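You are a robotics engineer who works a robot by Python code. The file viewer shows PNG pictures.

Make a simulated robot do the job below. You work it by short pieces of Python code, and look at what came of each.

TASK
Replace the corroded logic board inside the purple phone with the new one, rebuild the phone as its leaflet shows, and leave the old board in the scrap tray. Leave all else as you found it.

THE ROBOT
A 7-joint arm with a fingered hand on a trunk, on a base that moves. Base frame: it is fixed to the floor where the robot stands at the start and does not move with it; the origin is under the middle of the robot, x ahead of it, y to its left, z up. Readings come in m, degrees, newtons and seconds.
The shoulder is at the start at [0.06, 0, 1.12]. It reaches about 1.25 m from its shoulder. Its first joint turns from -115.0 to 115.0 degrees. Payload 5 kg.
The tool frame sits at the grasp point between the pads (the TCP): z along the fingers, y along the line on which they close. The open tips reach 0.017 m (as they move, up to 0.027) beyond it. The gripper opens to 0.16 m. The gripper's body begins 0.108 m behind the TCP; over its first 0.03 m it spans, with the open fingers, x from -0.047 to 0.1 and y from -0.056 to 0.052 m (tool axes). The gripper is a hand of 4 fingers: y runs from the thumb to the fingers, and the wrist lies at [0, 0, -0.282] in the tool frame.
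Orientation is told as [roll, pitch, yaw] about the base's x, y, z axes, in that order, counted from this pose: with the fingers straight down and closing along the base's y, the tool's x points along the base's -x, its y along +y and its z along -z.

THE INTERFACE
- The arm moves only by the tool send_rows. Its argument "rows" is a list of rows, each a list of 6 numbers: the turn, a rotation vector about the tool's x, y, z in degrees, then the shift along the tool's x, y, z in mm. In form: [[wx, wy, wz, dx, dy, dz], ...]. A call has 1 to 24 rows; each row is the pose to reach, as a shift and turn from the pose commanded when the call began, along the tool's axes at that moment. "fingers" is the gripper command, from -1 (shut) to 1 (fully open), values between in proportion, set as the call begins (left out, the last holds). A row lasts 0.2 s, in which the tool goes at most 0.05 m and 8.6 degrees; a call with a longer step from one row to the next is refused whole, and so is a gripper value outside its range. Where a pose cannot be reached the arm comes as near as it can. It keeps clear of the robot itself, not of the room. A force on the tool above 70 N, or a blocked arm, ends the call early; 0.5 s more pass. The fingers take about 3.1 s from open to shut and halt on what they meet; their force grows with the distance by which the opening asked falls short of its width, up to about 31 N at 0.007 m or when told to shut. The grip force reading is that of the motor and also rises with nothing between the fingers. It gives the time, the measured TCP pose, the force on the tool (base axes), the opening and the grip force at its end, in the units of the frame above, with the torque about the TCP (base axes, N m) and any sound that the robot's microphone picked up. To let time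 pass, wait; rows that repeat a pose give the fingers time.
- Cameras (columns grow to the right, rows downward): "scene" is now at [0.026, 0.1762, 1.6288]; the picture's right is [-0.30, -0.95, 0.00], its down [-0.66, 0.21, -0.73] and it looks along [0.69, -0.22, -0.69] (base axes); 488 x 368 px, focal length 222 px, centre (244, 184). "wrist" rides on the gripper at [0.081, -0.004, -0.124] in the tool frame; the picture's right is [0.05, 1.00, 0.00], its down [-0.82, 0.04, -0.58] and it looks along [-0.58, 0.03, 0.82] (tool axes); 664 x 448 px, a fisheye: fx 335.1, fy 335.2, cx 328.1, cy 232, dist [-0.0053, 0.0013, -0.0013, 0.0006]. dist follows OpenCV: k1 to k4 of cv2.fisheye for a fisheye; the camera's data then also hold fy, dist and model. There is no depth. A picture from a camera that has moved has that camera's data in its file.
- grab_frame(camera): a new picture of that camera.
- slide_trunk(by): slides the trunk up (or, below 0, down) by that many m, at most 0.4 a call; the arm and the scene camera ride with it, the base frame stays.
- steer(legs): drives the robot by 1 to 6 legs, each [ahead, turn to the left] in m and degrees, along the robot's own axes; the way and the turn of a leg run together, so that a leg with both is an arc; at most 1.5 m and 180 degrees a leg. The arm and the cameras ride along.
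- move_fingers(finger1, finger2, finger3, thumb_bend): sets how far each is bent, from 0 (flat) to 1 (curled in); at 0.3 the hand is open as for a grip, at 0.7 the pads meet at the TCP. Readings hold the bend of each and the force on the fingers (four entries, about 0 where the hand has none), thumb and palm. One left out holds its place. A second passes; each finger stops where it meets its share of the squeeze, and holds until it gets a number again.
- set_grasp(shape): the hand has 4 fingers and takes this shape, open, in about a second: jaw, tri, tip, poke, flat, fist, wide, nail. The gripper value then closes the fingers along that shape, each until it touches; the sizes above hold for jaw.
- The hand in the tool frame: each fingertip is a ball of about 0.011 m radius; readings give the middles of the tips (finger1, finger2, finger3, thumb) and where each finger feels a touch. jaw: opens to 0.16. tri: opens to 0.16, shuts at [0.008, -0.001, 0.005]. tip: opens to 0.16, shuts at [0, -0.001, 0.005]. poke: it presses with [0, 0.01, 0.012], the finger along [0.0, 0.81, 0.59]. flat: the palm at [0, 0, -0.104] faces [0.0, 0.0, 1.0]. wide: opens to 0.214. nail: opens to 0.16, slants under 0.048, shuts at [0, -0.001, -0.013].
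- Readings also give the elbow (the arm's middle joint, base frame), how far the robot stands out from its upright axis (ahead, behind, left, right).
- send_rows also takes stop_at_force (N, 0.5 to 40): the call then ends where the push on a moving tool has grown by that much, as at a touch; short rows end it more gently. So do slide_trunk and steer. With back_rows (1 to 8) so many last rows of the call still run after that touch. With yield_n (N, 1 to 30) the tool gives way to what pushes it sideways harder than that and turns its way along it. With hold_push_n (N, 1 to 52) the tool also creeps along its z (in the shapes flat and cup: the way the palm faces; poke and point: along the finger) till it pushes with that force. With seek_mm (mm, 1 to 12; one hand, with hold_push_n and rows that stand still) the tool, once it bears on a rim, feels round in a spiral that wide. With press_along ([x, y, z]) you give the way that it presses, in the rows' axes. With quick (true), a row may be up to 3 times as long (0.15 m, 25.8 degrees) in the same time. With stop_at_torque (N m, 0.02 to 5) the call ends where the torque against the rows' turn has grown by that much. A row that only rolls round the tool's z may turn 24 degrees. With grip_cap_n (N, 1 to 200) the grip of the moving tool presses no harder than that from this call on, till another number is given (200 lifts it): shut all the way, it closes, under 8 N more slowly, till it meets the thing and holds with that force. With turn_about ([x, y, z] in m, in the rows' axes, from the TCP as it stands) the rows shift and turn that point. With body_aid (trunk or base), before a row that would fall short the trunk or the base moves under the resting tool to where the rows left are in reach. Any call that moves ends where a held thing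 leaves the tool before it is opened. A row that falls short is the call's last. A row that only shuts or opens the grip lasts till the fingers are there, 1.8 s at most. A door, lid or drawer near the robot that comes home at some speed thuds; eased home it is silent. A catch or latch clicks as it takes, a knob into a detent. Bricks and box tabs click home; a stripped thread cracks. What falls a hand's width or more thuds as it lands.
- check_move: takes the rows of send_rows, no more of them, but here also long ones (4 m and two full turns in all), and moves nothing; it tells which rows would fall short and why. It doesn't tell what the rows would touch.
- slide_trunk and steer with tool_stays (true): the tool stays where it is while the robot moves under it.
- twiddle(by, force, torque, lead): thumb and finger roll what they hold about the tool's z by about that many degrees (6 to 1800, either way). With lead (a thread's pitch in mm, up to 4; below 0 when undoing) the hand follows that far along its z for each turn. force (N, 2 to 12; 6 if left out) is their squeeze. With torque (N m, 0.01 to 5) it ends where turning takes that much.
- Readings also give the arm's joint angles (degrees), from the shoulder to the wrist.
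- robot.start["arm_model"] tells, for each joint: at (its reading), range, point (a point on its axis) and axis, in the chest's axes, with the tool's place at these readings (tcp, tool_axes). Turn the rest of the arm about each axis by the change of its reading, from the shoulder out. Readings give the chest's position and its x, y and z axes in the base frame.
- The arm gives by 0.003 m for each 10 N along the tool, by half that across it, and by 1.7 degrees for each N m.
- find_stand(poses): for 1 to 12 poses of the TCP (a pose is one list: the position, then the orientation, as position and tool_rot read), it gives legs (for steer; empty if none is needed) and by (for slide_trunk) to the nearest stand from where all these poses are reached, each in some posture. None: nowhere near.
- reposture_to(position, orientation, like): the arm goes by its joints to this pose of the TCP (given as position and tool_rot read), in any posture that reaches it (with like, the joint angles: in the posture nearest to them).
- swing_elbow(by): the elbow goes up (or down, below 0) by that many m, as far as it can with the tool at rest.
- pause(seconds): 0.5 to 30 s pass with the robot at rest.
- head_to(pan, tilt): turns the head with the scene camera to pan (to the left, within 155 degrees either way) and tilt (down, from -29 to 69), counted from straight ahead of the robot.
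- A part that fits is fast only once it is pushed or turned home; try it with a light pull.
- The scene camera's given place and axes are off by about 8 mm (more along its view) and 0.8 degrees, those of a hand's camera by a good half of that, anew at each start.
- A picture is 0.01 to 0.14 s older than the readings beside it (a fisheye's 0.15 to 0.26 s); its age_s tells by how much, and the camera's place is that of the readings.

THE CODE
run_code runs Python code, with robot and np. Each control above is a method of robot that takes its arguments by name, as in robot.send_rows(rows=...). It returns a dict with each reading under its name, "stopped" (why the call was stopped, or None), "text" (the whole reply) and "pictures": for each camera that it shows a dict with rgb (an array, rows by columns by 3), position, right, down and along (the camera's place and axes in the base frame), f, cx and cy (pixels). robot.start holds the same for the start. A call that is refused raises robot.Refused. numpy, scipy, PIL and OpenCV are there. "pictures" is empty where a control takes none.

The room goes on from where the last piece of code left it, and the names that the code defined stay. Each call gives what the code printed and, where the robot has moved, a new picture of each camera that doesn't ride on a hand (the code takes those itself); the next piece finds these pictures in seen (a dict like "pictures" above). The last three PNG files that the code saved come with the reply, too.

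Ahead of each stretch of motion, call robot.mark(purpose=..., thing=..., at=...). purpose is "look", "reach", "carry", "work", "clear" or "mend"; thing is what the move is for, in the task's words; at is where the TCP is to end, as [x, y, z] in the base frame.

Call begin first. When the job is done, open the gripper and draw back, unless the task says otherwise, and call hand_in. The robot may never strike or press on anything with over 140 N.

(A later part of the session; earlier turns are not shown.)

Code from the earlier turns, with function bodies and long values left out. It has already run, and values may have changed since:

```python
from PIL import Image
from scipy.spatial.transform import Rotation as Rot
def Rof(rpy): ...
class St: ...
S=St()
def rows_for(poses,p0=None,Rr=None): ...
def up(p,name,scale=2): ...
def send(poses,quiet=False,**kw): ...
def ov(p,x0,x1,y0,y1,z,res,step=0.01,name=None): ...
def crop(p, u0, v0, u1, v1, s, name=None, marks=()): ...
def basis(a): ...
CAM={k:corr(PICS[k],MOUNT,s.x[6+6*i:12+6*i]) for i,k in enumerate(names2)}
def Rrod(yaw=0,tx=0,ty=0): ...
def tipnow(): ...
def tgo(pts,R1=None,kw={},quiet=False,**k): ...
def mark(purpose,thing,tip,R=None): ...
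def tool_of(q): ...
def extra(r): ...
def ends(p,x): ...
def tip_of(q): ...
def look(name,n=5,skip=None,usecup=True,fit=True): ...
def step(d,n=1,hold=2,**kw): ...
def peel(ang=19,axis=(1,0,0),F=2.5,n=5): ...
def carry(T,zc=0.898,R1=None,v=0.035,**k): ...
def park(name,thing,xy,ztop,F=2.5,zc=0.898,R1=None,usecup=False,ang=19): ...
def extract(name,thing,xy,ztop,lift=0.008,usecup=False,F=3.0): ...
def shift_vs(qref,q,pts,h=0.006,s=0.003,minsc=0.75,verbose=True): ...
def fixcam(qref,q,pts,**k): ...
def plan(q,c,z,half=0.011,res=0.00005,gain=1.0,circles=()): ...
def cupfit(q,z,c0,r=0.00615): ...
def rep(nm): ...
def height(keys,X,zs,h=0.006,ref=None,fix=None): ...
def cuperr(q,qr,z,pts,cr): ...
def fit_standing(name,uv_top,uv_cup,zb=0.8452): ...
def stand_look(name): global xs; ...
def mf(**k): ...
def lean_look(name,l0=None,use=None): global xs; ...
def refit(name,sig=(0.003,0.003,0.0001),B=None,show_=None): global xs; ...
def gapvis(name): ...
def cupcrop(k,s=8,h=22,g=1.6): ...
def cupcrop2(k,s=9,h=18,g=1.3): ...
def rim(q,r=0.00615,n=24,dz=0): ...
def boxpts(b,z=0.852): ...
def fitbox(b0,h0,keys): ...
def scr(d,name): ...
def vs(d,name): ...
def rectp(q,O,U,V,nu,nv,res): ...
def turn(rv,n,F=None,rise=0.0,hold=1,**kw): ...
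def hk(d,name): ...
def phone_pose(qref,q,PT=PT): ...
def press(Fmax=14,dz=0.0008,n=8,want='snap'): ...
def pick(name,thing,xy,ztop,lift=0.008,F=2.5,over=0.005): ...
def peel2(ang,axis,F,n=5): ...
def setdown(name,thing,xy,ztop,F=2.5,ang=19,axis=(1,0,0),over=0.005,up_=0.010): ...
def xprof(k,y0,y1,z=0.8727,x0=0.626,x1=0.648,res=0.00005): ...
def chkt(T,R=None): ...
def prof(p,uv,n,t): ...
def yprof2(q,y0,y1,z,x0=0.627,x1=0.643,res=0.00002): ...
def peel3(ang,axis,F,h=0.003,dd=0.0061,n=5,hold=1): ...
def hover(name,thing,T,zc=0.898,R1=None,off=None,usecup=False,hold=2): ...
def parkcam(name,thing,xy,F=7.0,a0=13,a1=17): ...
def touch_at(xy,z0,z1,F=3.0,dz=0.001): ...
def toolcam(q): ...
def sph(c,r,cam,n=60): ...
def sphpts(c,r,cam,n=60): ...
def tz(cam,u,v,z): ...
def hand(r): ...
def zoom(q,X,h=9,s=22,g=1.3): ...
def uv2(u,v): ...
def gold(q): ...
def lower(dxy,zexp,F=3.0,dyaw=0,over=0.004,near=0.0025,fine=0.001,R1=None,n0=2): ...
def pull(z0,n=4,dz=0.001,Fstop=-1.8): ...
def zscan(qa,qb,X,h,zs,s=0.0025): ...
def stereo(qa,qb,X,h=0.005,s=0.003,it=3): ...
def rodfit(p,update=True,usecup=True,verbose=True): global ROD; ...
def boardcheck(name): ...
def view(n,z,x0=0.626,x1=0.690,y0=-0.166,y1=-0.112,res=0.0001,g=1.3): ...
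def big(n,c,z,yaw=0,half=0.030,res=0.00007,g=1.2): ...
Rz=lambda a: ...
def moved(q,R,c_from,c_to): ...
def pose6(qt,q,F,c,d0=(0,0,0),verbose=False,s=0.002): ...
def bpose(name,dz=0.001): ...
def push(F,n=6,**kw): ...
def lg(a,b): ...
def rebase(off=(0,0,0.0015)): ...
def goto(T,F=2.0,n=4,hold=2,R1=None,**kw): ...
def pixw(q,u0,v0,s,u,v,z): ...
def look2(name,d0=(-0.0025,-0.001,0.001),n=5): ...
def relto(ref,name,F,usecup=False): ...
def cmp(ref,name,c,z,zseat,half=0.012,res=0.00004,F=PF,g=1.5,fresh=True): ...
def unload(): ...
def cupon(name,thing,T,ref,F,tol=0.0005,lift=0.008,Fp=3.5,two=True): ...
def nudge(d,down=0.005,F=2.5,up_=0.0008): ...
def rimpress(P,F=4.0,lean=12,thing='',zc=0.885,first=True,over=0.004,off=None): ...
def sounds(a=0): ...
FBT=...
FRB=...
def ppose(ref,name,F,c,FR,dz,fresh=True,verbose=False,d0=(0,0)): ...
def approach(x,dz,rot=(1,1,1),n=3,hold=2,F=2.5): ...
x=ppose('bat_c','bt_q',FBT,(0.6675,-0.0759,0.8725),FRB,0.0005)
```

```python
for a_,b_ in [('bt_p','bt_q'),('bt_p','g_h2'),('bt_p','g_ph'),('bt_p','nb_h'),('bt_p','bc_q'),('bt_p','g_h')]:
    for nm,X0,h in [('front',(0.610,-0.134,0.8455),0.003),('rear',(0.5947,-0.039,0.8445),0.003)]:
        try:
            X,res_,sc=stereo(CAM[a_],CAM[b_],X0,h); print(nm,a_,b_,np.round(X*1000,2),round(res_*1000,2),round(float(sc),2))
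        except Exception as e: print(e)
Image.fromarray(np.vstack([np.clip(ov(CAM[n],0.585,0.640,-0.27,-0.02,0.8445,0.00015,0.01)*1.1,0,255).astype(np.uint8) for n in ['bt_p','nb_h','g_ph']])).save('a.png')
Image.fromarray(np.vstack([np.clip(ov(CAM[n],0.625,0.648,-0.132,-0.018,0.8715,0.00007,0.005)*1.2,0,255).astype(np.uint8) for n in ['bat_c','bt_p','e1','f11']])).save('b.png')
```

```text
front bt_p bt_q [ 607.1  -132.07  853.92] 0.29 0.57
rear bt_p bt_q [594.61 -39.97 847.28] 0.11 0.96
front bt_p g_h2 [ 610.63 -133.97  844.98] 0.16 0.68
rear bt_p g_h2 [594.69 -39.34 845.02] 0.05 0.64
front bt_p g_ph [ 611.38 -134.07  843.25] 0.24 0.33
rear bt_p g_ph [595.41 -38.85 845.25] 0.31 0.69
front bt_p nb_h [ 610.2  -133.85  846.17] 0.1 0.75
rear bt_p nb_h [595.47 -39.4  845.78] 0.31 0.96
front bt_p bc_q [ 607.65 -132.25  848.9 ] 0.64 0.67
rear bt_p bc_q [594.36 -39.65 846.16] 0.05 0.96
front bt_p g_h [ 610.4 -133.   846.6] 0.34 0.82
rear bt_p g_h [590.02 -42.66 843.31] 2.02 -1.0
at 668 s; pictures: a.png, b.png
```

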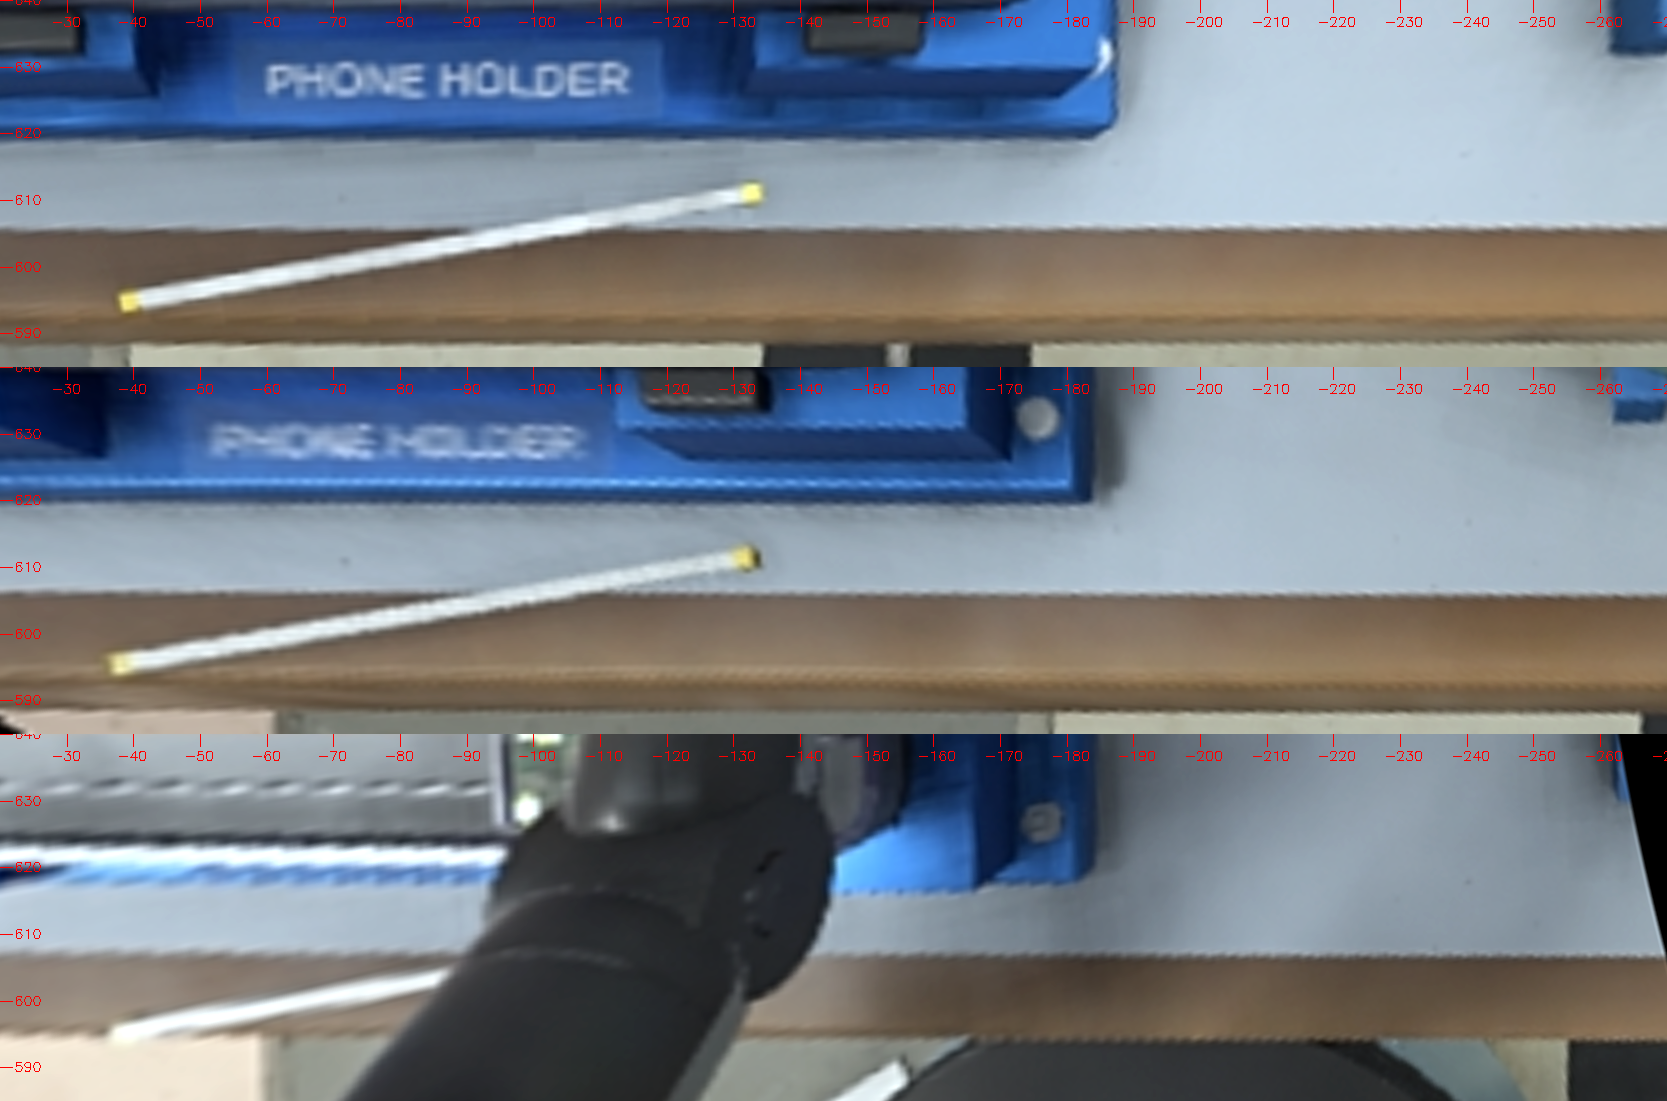

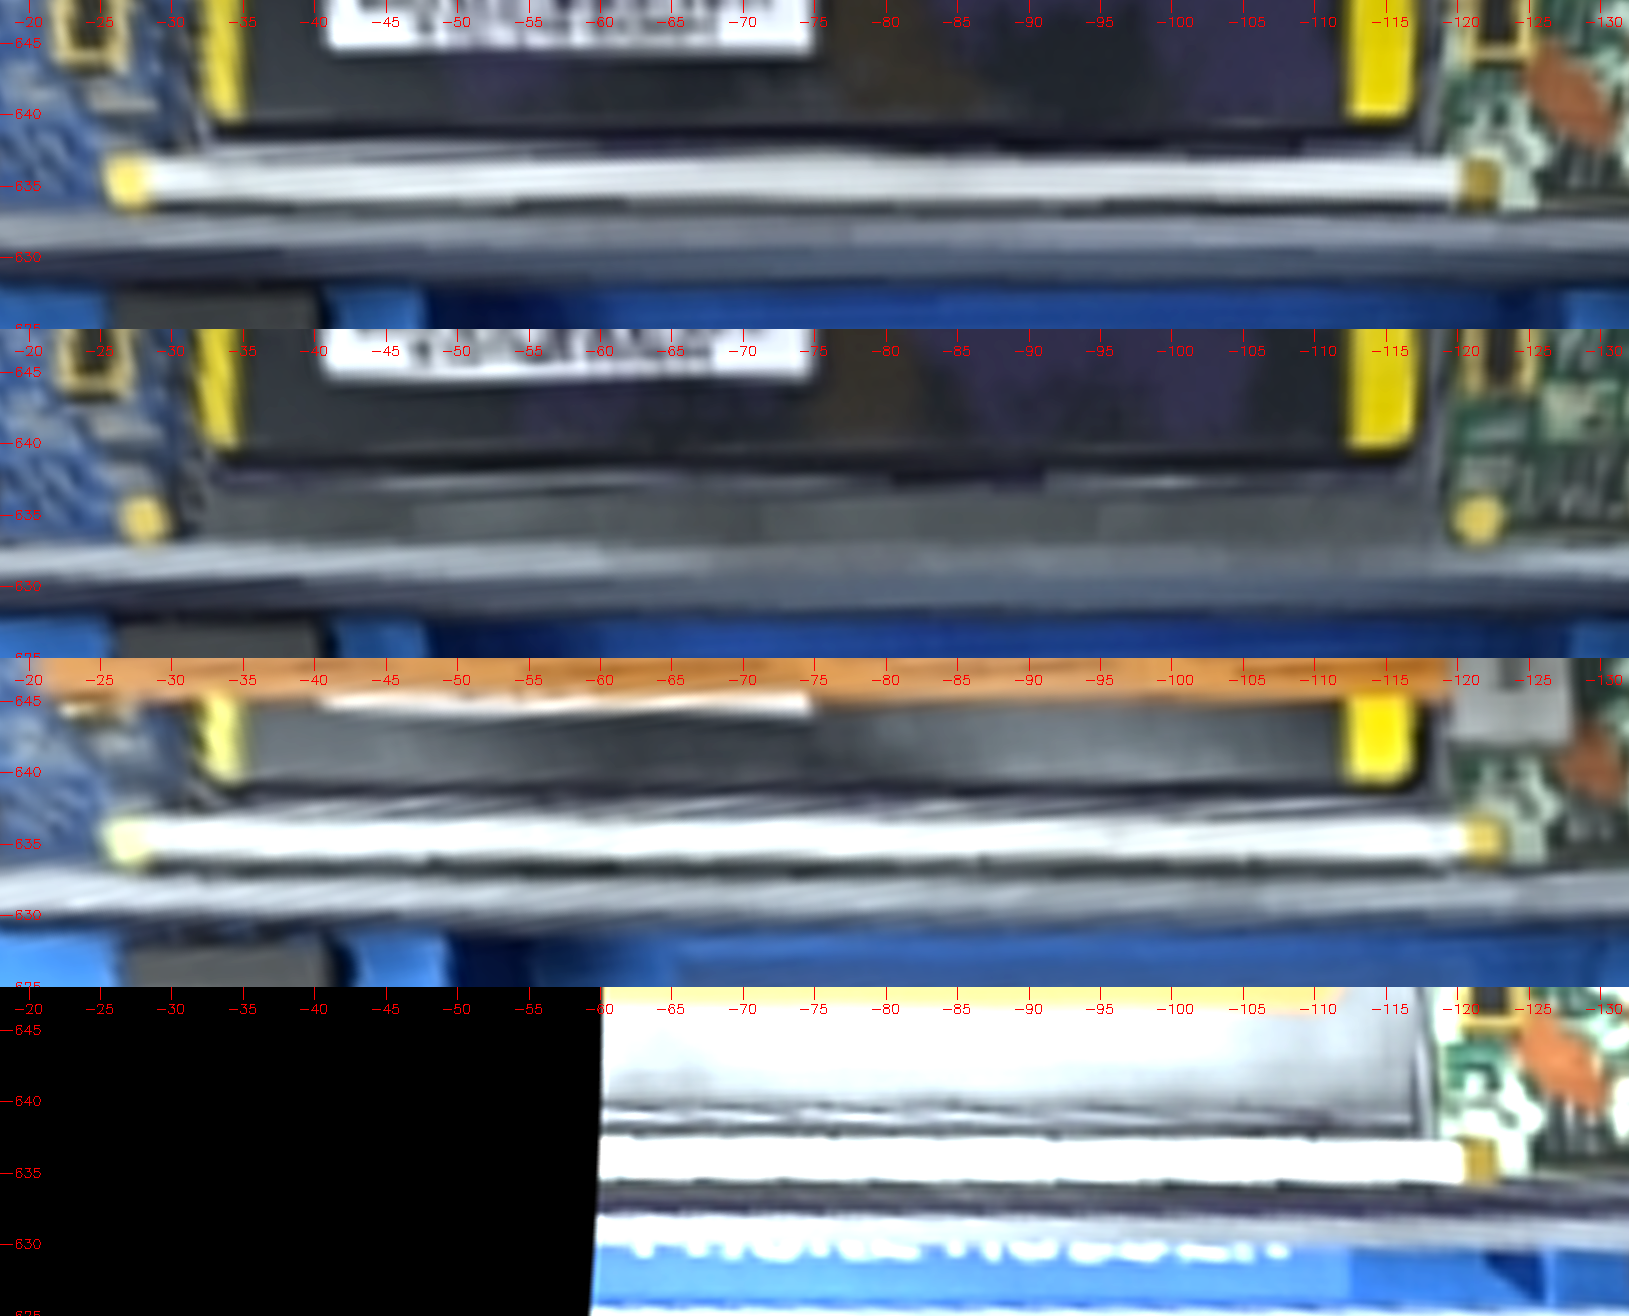

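```python
unload()
R1=Rrod(0); S.off=np.array([0.0,-0.0003,0.0018]); TUBE=np.array([0.7401,-0.3474,0.869])
mark('carry','suction lifter',[TUBE[0],TUBE[1],0.851],R1)
r=carry(TUBE+[0,0,0.004],0.890,R1,hold=2); print(extra(r))
q=look('tube_h3',usecup=True)
def tubeview(q):
    A=plan(q,(0.7405,-0.3477),0.869,half=0.013,res=0.00004,gain=2.2,circles=[((0.7406,-0.3473),0.0069)])
    B=plan(q,(0.7405,-0.3477),q['tipw'][2],half=0.013,res=0.00004,gain=2.2,circles=[(q['tipw'][:2],0.00615)])
    Image.fromarray(np.hstack([A,B])).save('a.png')
tubeview(q)
```

```text
[]
rod tip [ 4.21 -0.96 39.05] pitch 5.24 roll -4.66 med 0.19 pinch x 1.10
loc n 251 med 0.119 d [0.91 0.75 0.97] [-0.07 -0.12  0.15]
tube_h3 tip [ 740.26 -347.21  873.7 ] lean [ 0.77 -0.71] off [-0.2   0.51  2.53] ['touch: [-, [-0.0012, 0.0066, 0.0053], -, [-0.001, -0.0063, 0.0048]]']
at 671 s; pictures: scene, a.png
```

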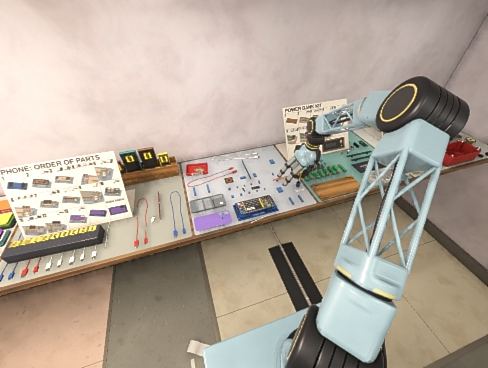

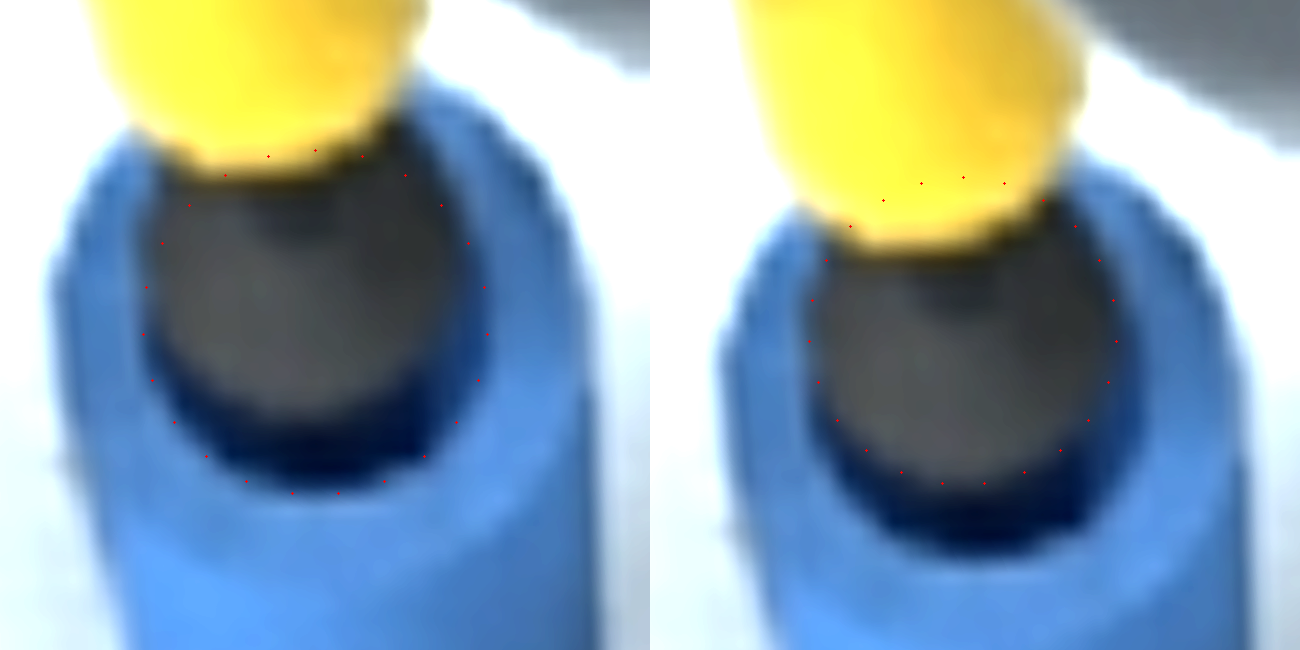

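```python
def insert(d,z=0.851):
    t0=tipnow(); d=np.array([d[0],d[1],0]); zt=z-S.off[2]
    pts=[t0+d*0.7-[0,0,0.002],t0+d-[0,0,0.004],t0+d-[0,0,0.006],t0+d-[0,0,0.009]]
    zz=pts[-1][2]
    while zz>zt+0.001: zz=max(zz-0.0045,zt); pts.append(np.r_[pts[-1][:2],zz])
    r=send([(t-S.R@S.tip,S.R) for t in pts],quiet=True,stop_at_force=3.5); print(r['force'],r['position'],extra(r))
    if r['stopped']: S.p[:2]=(pts[-1]-S.R@S.tip)[:2]
    return r
r=insert((-0.0002,-0.0003))
q=look('tube_i5',fit=False); crop(q,270,190,410,320,5,'a.png')
```

```text
[-0.8, -0.6, -0.7] [0.7399, -0.3498, 0.8886] []
loc n 258 med 0.129 d [0.25 1.12 1.37] [-0.18 -0.17  0.15]
tube_i5 tip [ 739.94 -348.54  850.72] lean [ 0.85 -0.77] off [-0.32 -0.52  2.06] ['touch: [-, [-0.0003, 0.0067, 0.0051], -, [-0.0005, -0.0058, 0.0048]]']
at 673 s; pictures: scene, a.png
```

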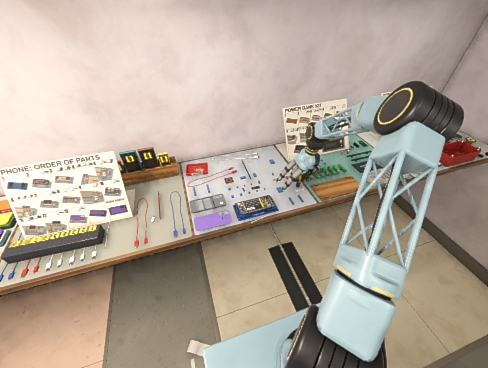

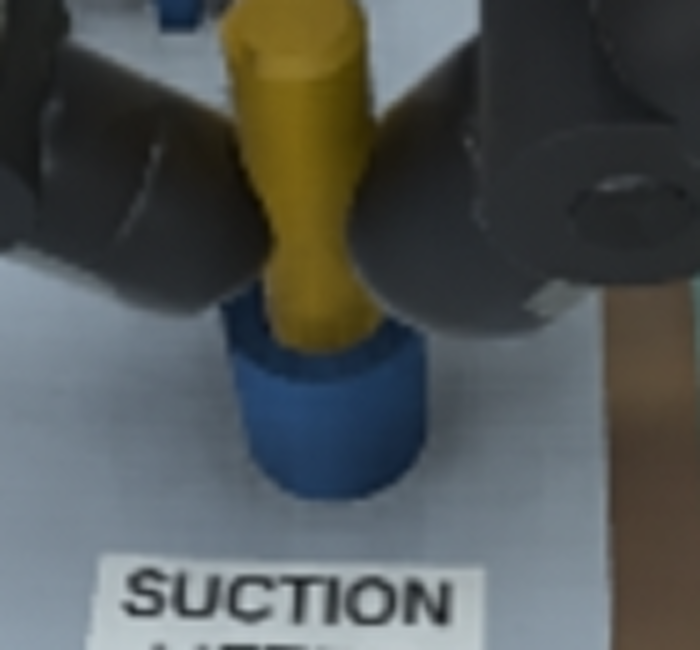

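```python
mark('clear','suction lifter',tipnow()+[0,0,0.05])
p0=S.p.copy()
ps_=[(p0,S.R)]*3+[(p0+[0,0,z],S.R) for z in (0.004,0.012,0.024,0.036,0.046,0.050)]
r=send(ps_,quiet=True,fingers=-0.68); print(r['width'],r['force'],extra(r))
r=robot.set_grasp(shape='nail'); print(r['width'],r['fingertips'])
th=np.array(r['fingertips'][3]); S.tip=th+[0.0016,0.0021,0.013-0.0028]; S.ax=np.array([0,0,1.]); print(S.tip)
R1=Rz(90)@Rof([0,0,0]); S.off=np.array([-0.002,0.0015,0.002]); T=np.array([0.6055,-0.110,0.854]); Tc=T-S.off
mark('reach','coax cable',[0.6069,-0.110,0.846],R1)
t0=tipnow(); print(t0)
pT=Tc-R1@S.tip; pA=pT+[0,0,0.075]; ps_=[]; n=13; R0_=S.R.copy(); rv=Rot.from_matrix(R1@R0_.T).as_rotvec()
for i in range(1,n+1):
    f_=i/n; g=f_*f_*(3-2*f_)*0.6+0.4*f_; ps_.append((S.p+(pA-S.p)*g,Rot.from_rotvec(rv*f_).as_matrix()@R0_))
ps_+=[(pT+[0,0,z],R1) for z in (0.060,0.042,0.026,0.013,0.005,0,0,0)]
ck=robot.check_move(rows=rows_for(ps_))['text']; print(ck)
if ck.startswith('every row'):
    r=send(ps_,quiet=True); hand(r)
    q=look2('cx_h',(-0.001,0.002,0.001)); up(q,'a.png')
```

```text
0.0259 [0.8, 0.1, 0.4] []
0.1591 [[0.03, 0.1239, -0.0141], [-0.0003, 0.0889, 0.0067], [-0.0297, 0.1252, -0.0142], [-0.0003, -0.0903, 0.0045]]
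[ 0.0013 -0.0882  0.0147]
[ 0.741  -0.4367  0.9173]
every row is in reach
fingertips at the last pose, as now bent (base frame): [[0.395, -0.141, 0.881], [0.43, -0.111, 0.861], [0.394, -0.081, 0.883], [0.61, -0.111, 0.863]]
pos [0.5195, -0.1104, 0.8668] F [0.2, 0.4, 0.0] w 0.1595 grip 0.2 ff [0.1, 0.1, 0.0, 0.0, 0.0, 0.0] tips [-0.0006, 0.0902, 0.0056] [0.0006, -0.0927, 0.0043] [] None
loc n 153 med 0.087 d [-0.37  0.06  0.79] [ 0.27 -0.09  0.26]
cx_h tip [ 606.23 -110.79  855.68] rpy [-0.26 -0.33 89.94] off [-1.27  0.71  3.68]
at 682 s; pictures: scene, a.png
```

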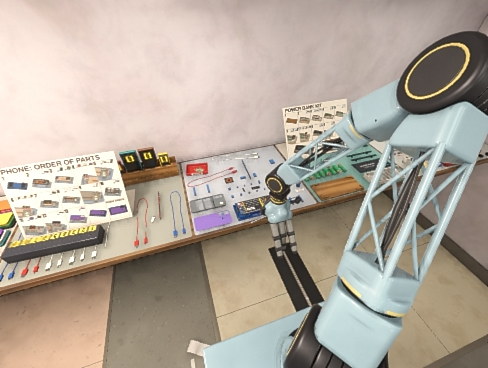

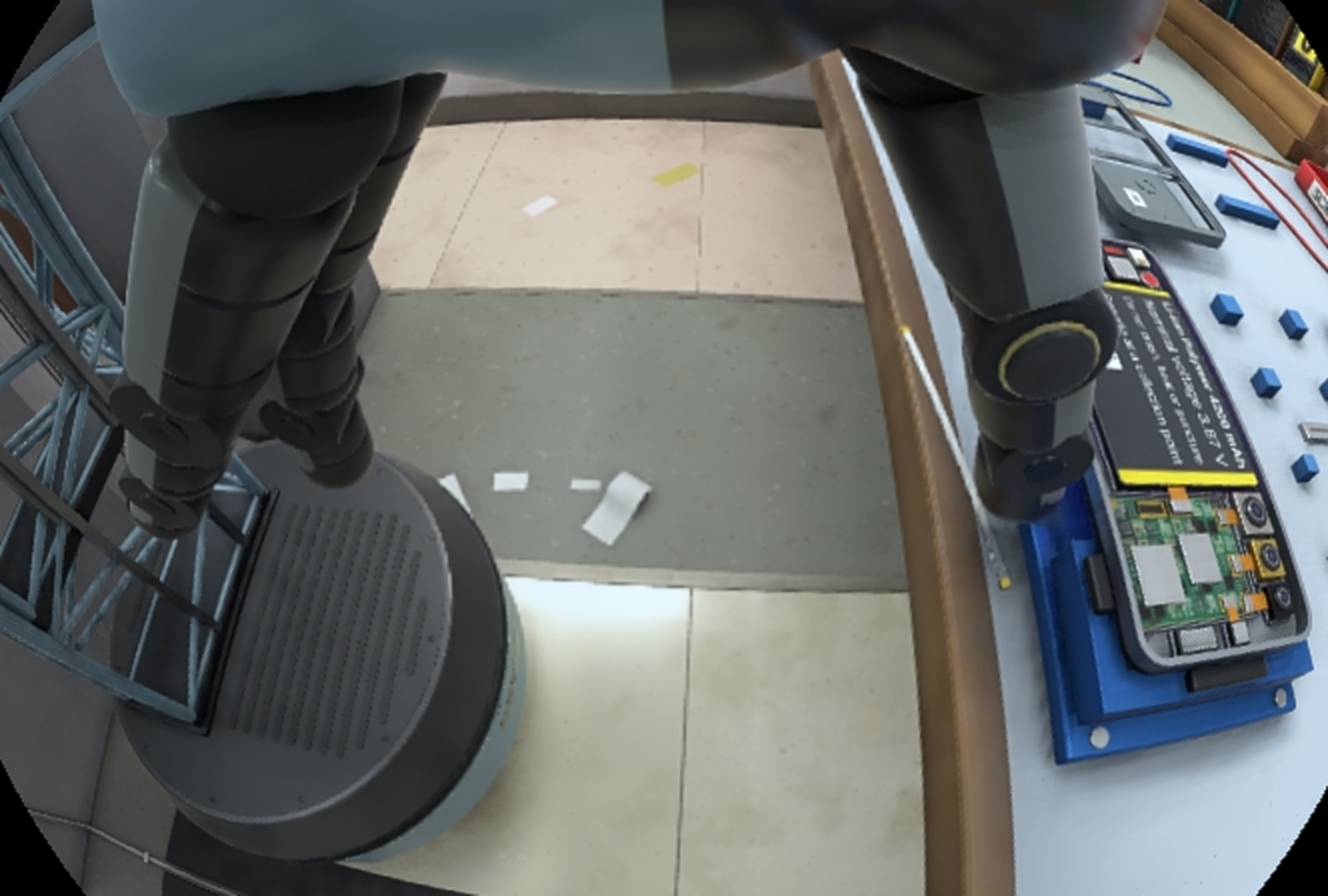

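```python
q=CAM['cx_h']
def ball(q,c,r,n=36):
    d=c-q['position']; d/=np.linalg.norm(d); e1,e2=basis(d); th=np.linspace(0,2*np.pi,n,endpoint=False); return c+r*(np.outer(np.cos(th),e1)+np.outer(np.sin(th),e2))
c=q['tipw']+[0,0,0.013]
cab=np.linspace([0.6107,-0.1332,0.8462],[0.595,-0.0392,0.8458],12)
im=crop(q,465,180,575,305,8,marks=[ball(q,c,0.013),cab]); Image.fromarray(np.clip(im*1.0,0,255).astype(np.uint8)).save('a.png')
qq=CAM['g_c2']; pp,Rr=tool_of(qq)
im=crop(qq,280,190,400,270,8,marks=[ball(qq,pp+Rr@np.array([0.0013,-0.0146+0.0021,-0.0136-0.0028]),0.013),ball(qq,pp+Rr@np.array([0.0018,0.0133+0.0021,-0.0123-0.0028]),0.0116)]); Image.fromarray(np.clip(im*1.8,0,255).astype(np.uint8)).save('b.png')
```

```text
at 682 s; pictures: a.png, b.png
```

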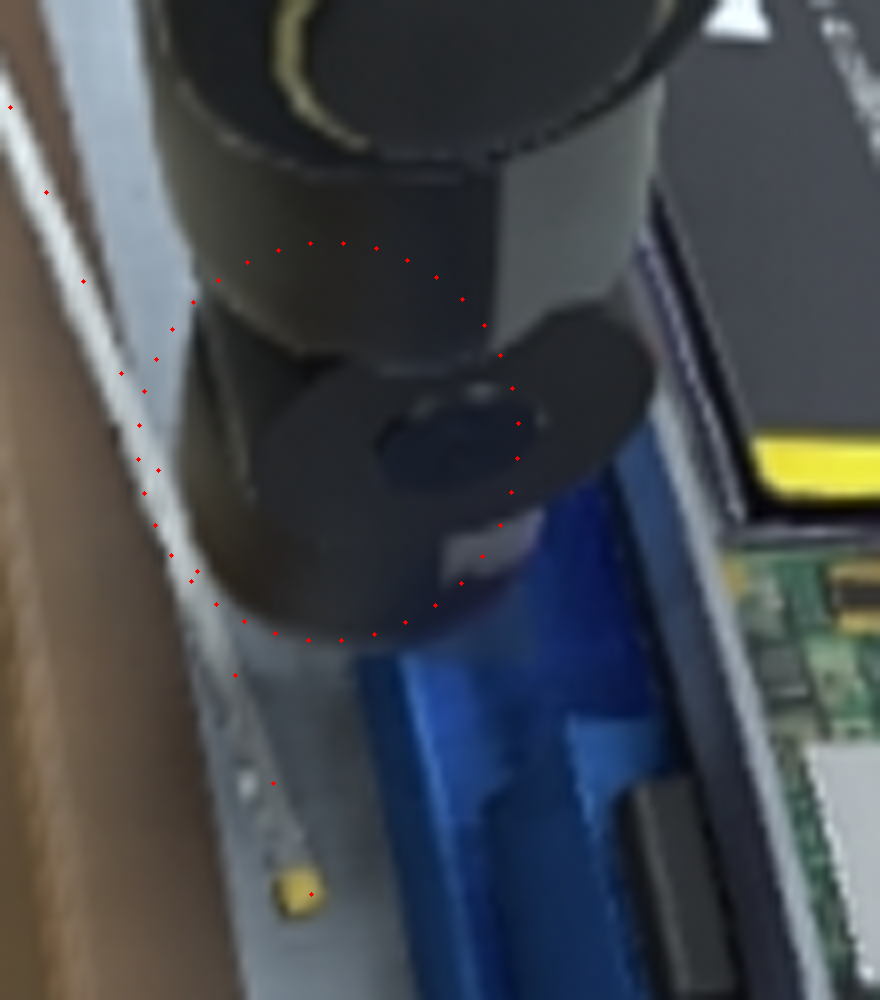

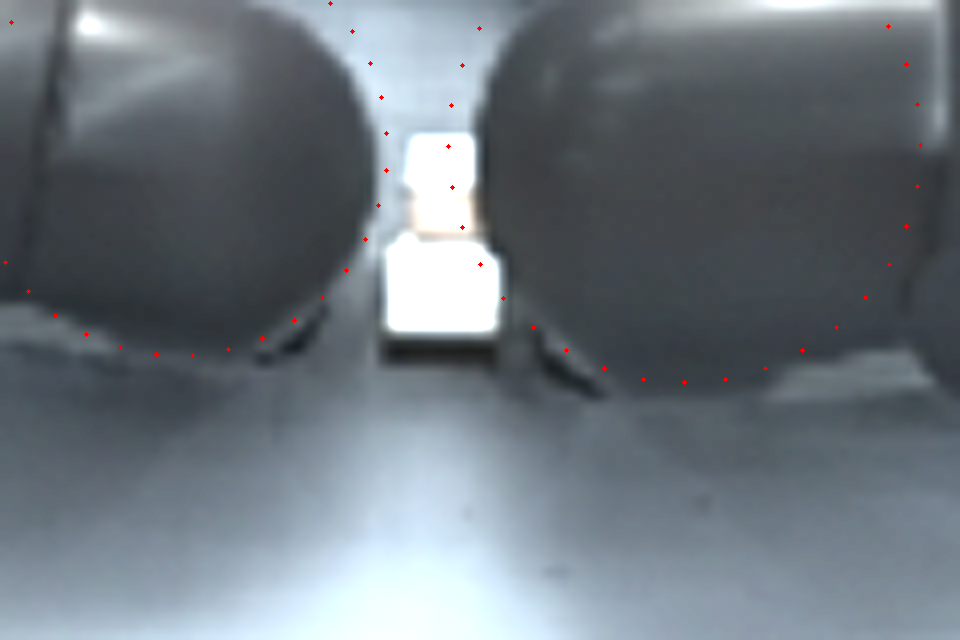

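```python
S.tip=S.tip+[0,-0.002,0]; S.off=np.array([0.6082,-0.1108,0.8557])-tipnow()
mark('work','coax cable',[0.6062,-0.228,0.846])
r=goto((0.6062,-0.1108,0.8435),F=1.5,n=7,hold=0)
q=look2('cx_c',(-0.001,0.001,0.001))
def drag(pts,F=2.0):
    d=S.R.T@np.array([0,0,-1.]); p0=S.p.copy(); ps_=[(p0+np.r_[a,0],S.R) for a in pts]
    r=send(ps_,quiet=True,hold_push_n=F,press_along=[float(a) for a in d]); S.p[:2]=ps_[-1][0][:2]; hand(r); return r
r=drag([(0,0),(0,-0.003),(0,-0.007),(0,-0.011),(0,-0.014),(0,-0.014)])
q=look2('cx_d',(-0.001,0.001,0.001))
Image.fromarray(np.vstack([np.clip(ov(CAM[n],0.585,0.630,-0.19,-0.02,0.8462,0.00012,0.01)*1.3,0,255).astype(np.uint8) for n in ['cx_c','cx_d']])).save('a.png')
```

```text
pos [0.5173, -0.1102, 0.8592] F [-0.1, -0.9, 0.6] w 0.1595 grip 0.2 ff [0.1, 0.1, 0.0, 0.1, 0.4, 0.0] tips [-0.0006, 0.0902, 0.0056] [0.0006, -0.0927, 0.0043] ['touch: [-, -, -, [0.0063, -0.1049, 0.0118]]'] stopped in row 5: the force on the tool changed by as much as was asked; the commanded pose now lies on the row's line, as far along as the tool got
loc n 144 med 0.093 d [-0.62  1.21 -0.05] [ 0.01 -0.29  0.3 ]
cx_c tip [ 607.76 -110.05  847.55] rpy [-0.46 -0.28 89.97] off [0.26 1.45 3.05]
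pos [0.5189, -0.1252, 0.8603] F [0.0, 0.4, 2.9] w 0.1592 grip 0.0 ff [0.1, 0.0, 0.0, 0.0, 2.9, 0.1] tips [-0.0006, 0.0902, 0.0056] [0.0006, -0.0927, 0.0043] ['touch: [-, -, -, [0.0043, -0.1042, 0.013]]'] None
loc n 152 med 0.1 d [-0.5   1.46  2.67] [0.24 0.03 0.19]
cx_d tip [ 607.46 -124.16  848.16] rpy [-0.43 -0.44 90.11] off [-0.04  1.34  2.56]
at 685 s; pictures: scene, a.png
```

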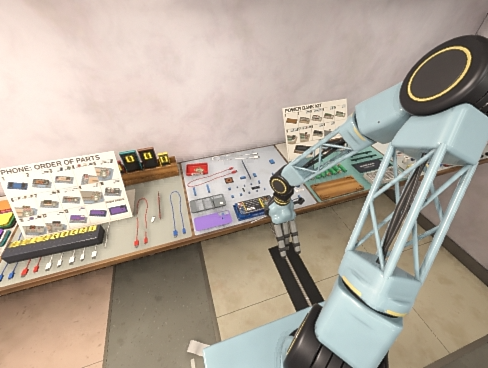

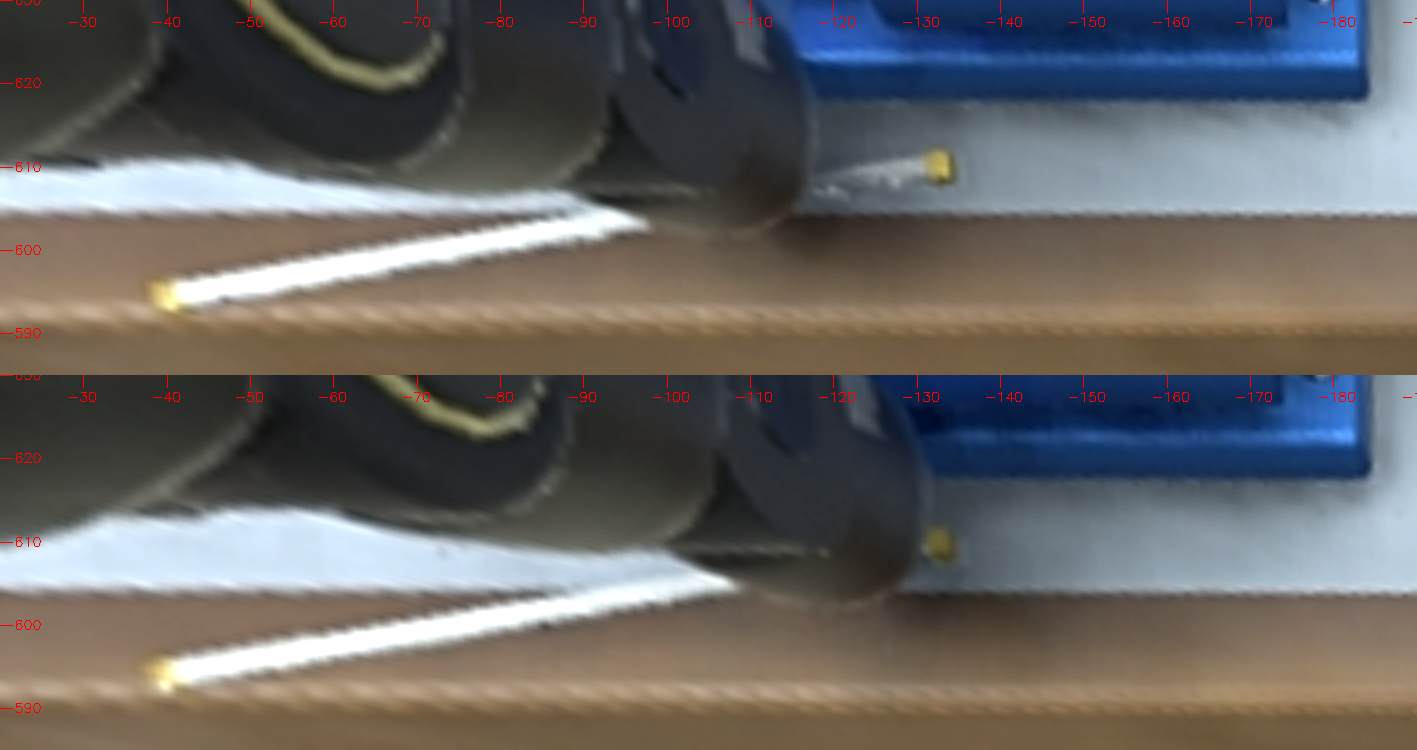

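```python
unload(); S.off=CAM['cx_d']['tipw']-tipnow()-[0,0,0.001]
mark('mend','coax cable',[0.6042,-0.100,0.846])
T=np.array([0.6040,-0.099,0.850])
r=tgo([tipnow()+[-0.002,0.004,0.006],T-S.off+[0,-0.003,0.003],T-S.off],quiet=True,hold=1,v=0.012,rad=0.005)
q=look2('cx_h2',(-0.001,0.001,0.001))
r=goto((0.6040,-0.099,0.8425),F=1.5,n=6,hold=0)
q=look2('cx_c2',(-0.001,0.001,0.001))
tt=[l for l in r['text'].split('\n') if l.startswith('touch')]
Image.fromarray(np.vstack([np.clip(ov(CAM[n],0.585,0.630,-0.19,-0.02,0.8462,0.00012,0.01)*1.3,0,255).astype(np.uint8) for n in ['cx_c2']])).save('a.png')
```

```text
loc n 127 med 0.096 d [-0.62 -0.3   1.45] [ 0.05 -0.19  0.11]
cx_h2 tip [ 604.08 -100.03  849.14] rpy [-0.1  -0.37 89.98] off [0.03 0.31 1.66]
pos [0.5147, -0.0991, 0.8576] F [0.1, 0.1, 1.2] w 0.1596 grip 0.0 ff [0.0, 0.0, 0.1, 0.1, 1.2, 0.0] tips [-0.0006, 0.0902, 0.0056] [0.0006, -0.0923, 0.0036] ['touch: [-, -, -, [0.0002, -0.0937, 0.0163]]'] stopped in row 6: the force on the tool changed by as much as was asked; the commanded pose now lies on the row's line, as far along as the tool got
loc n 126 med 0.091 d [0.06 2.53 2.18] [ 0.08 -0.18  0.15]
cx_c2 tip [603.66 -98.74 845.61] rpy [-0.33 -0.38 90.  ] off [-0.31  0.57  2.71]
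at 688 s; pictures: scene, a.png
```

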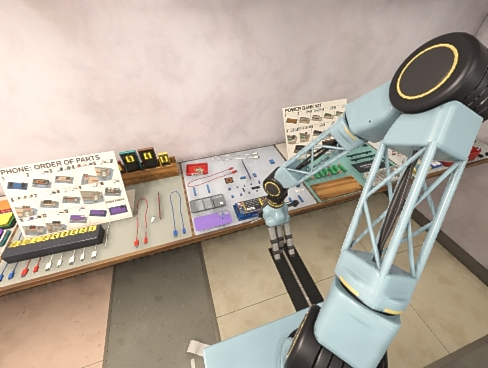

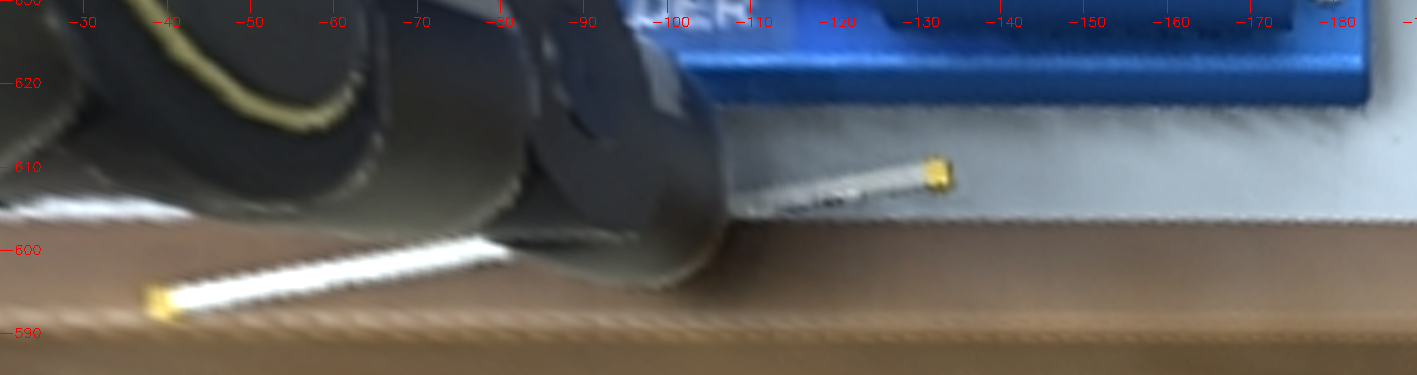

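```python
mark('work','coax cable',[0.604,-0.217,0.846])
r=drag([(0,-0.001),(0,-0.004),(0,-0.008),(0,-0.012),(0,-0.015),(0,-0.015)])
q=look2('cx_d2',(-0.001,0.001,0.001))
Image.fromarray(np.vstack([np.clip(ov(CAM[n],0.585,0.630,-0.19,-0.02,0.8462,0.00012,0.01)*1.3,0,255).astype(np.uint8) for n in ['cx_c2','cx_d2']])).save('a.png')
```

```text
pos [0.5159, -0.1132, 0.8559] F [0.2, 0.6, 2.0] w 0.1596 grip 0.1 ff [0.0, 0.1, 0.0, 0.1, 2.2, 0.0] tips [-0.0006, 0.0902, 0.0056] [0.0006, -0.0923, 0.0036] ['touch: [-, -, -, [-0.0007, -0.0932, 0.0154]]'] None
loc n 133 med 0.092 d [-0.88  2.01  0.17] [ 0.09 -0.14  0.25]
cx_d2 tip [ 604.06 -111.94  844.08] rpy [-0.43 -0.47 90.21] off [0.09 2.37 2.88]
at 689 s; pictures: scene, a.png
```

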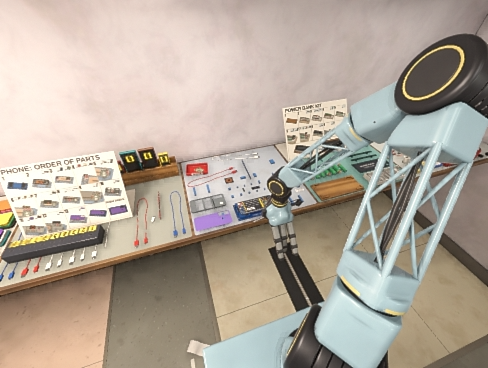

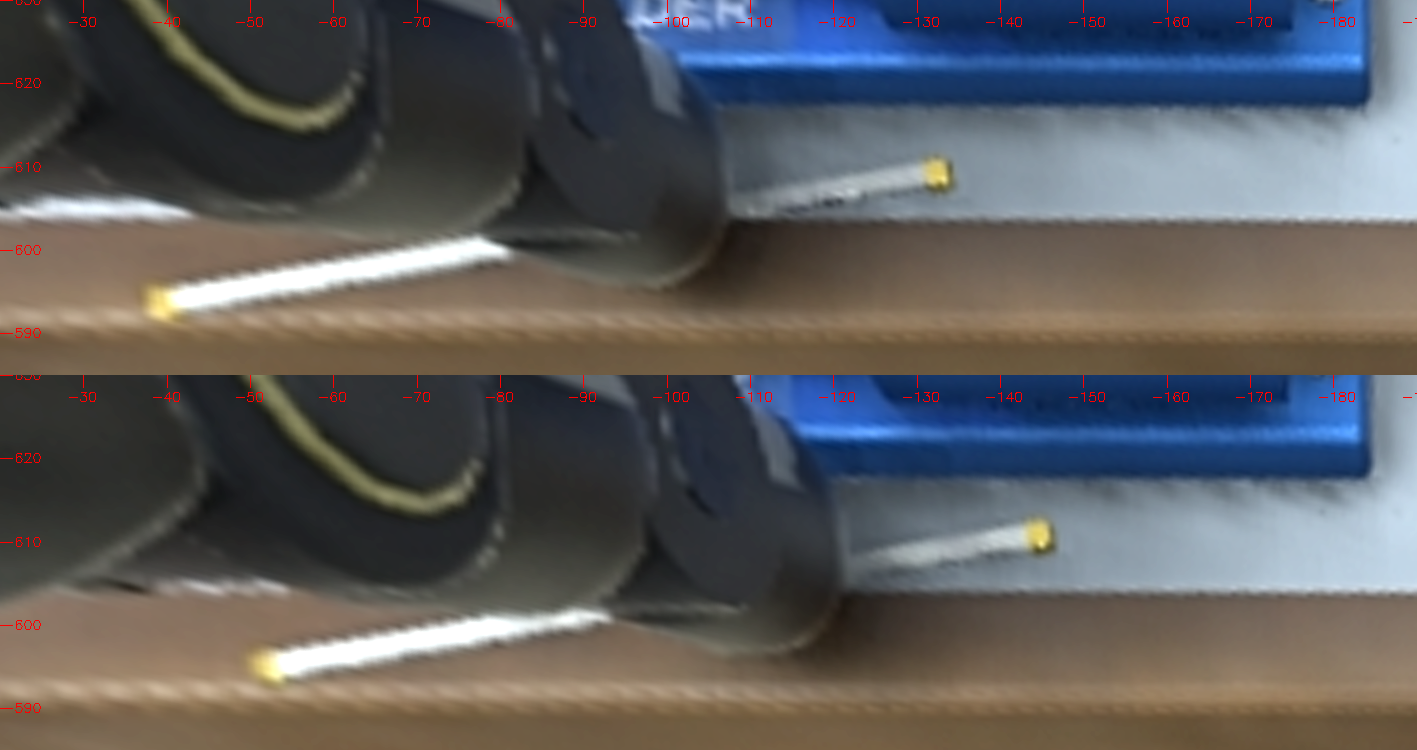

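```python
ys=-np.cumsum([0.004,0.007,0.009,0.010,0.010,0.010])
r=drag([(0,y) for y in ys])
q=look2('cx_d3',(-0.001,0.001,0.001))
Image.fromarray(np.vstack([np.clip(ov(CAM[n],0.585,0.630,-0.27,-0.06,0.8462,0.00014,0.01)*1.3,0,255).astype(np.uint8) for n in ['cx_d3']])).save('a.png')
```

```text
pos [0.5142, -0.163, 0.8572] F [-1.6, 0.2, 2.5] w 0.1595 grip 0.1 ff [0.0, 0.1, 0.1, 0.0, 2.1, 0.0] tips [-0.0006, 0.0902, 0.0056] [0.0006, -0.0923, 0.0036] ['touch: [-, -, -, [0.0003, -0.0932, 0.0149]]'] None
loc n 158 med 0.079 d [-0.37  0.59  1.44] [ 0.19 -0.09  0.29]
cx_d3 tip [ 604.01 -163.02  845.36] rpy [-0.37 -0.53 90.19] off [0.04 1.29 2.86]
at 691 s; pictures: scene, a.png
```

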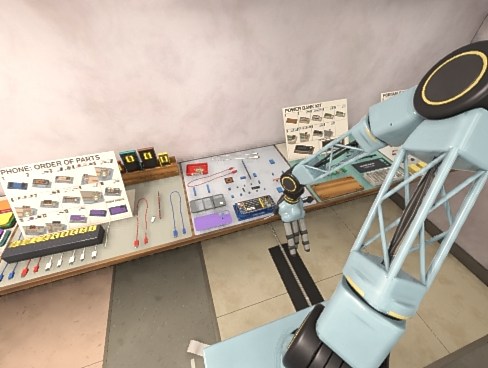

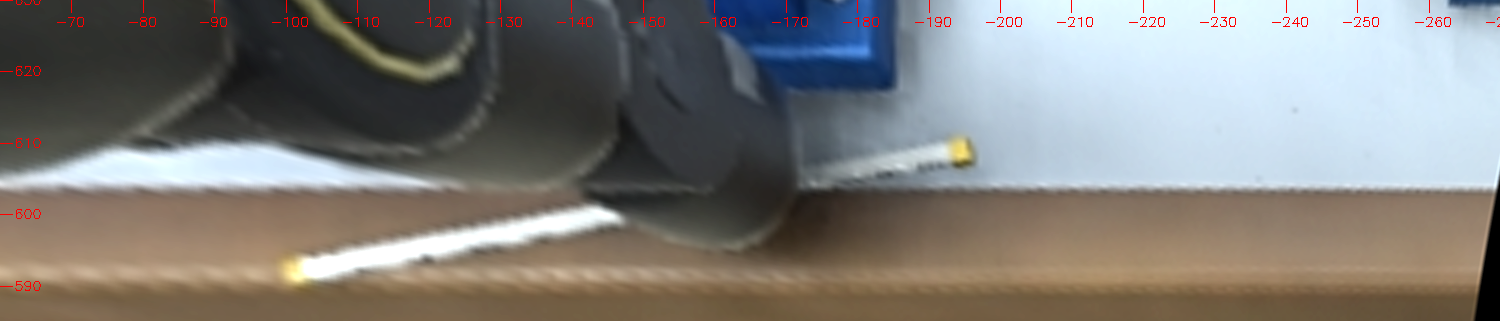

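```python
r=drag([(0.0002,-0.005),(0.0005,-0.013),(0.0008,-0.022),(0.0012,-0.031),(0.0027,-0.040),(0.0042,-0.048),(0.0054,-0.055),(0.006,-0.059),(0.006,-0.059)])
unload(); mark('clear','coax cable',[0.61,-0.222,0.852])
r=step([0,0,0.007],2,1)
q=look2('cx_d4',(-0.001,0.001,0.001))
Image.fromarray(np.vstack([np.clip(ov(CAM[n],0.585,0.630,-0.29,-0.08,0.8462,0.00014,0.01)*1.3,0,255).astype(np.uint8) for n in ['cx_d4']])).save('a.png')
```

```text
pos [0.521, -0.2234, 0.8563] F [-0.2, 0.7, 3.5] w 0.1585 grip 0.0 ff [0.0, 0.0, 0.0, 0.0, 2.5, 0.1] tips [-0.0006, 0.0902, 0.0056] [0.0006, -0.0923, 0.0036] ['touch: [-, -, -, [0.0005, -0.0937, 0.0149]]'] None
tip [ 610.  -223.3  847.4] F [ 0.   -0.4  -0.98] Tq [0.02, 0.0, 0.03] grip 0.1 []
loc n 223 med 0.101 d [ 1.64  1.25 -0.04] [ 0.24 -0.19  0.33]
cx_d4 tip [ 611.26 -221.68  849.25] rpy [-0.14 -0.54 90.15] off [1.29 1.63 1.81]
at 694 s; pictures: scene, a.png
```

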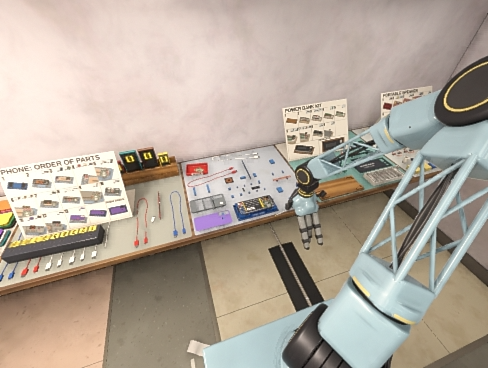

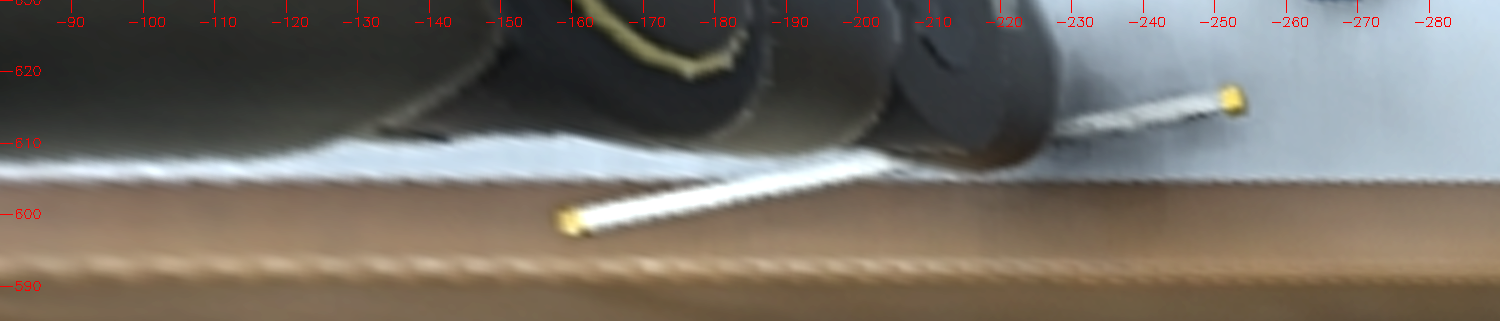

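```python
S.tip=np.array([0.0016,0.0011,0.0]); t0=tipnow()
R1=Rz(100.4)@Rof([0,0,0]); S.off=np.array([-0.0005,0.0018,0.002]); T=np.array([0.6095,-0.2115,0.848]); Tc=T-S.off
mark('reach','coax cable',[T[0],T[1],0.840],R1)
R0_=S.R.copy(); ps_=[]; n=15
for i in range(1,n+1):
    f_=i/n; g=f_*f_*(3-2*f_)*0.4+0.6*f_; z=t0[2]+(0.878-t0[2])*min(1,i/2.) if i<12 else 0.878-(0.878-0.868)*(i-11)/4
    R=Rz(10.4*f_)@R0_; ps_.append((np.r_[t0[:2]+(Tc-t0)[:2]*g,z]-R@S.tip,R))
ps_+=[(np.r_[Tc[:2],z]-R1@S.tip,R1) for z in (0.862,0.855,0.849,Tc[2],Tc[2],Tc[2])]
r=send(ps_,quiet=True,fingers=-0.95); hand(r)
q=look2('cx_g',(-0.001,0.002,0.001))
Image.fromarray(np.clip(crop(q,280,130,390,370,4)*1.3,0,255).astype(np.uint8)).save('a.png')
Image.fromarray(np.clip(ov(q,0.585,0.635,-0.27,-0.15,0.8462,0.0001,0.01)*1.3,0,255).astype(np.uint8)).save('b.png')
```

```text
pos [0.6105, -0.2117, 0.8454] F [0.3, -0.2, 0.7] w 0.0333 grip 0.1 ff [0.1, 0.0, 0.1, 0.0, 0.1, 0.0] tips [0.0002, 0.0185, -0.0116] [0.0, -0.0347, -0.0139] [] None
loc n 215 med 0.119 d [-0.46  2.04  1.49] [ 0.24 -0.12  0.2 ]
cx_g tip [ 610.14 -211.18  847.58] rpy [ -0.19  -0.49 100.52] off [0.14 2.12 1.58]
at 699 s; pictures: scene, a.png, b.png
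```

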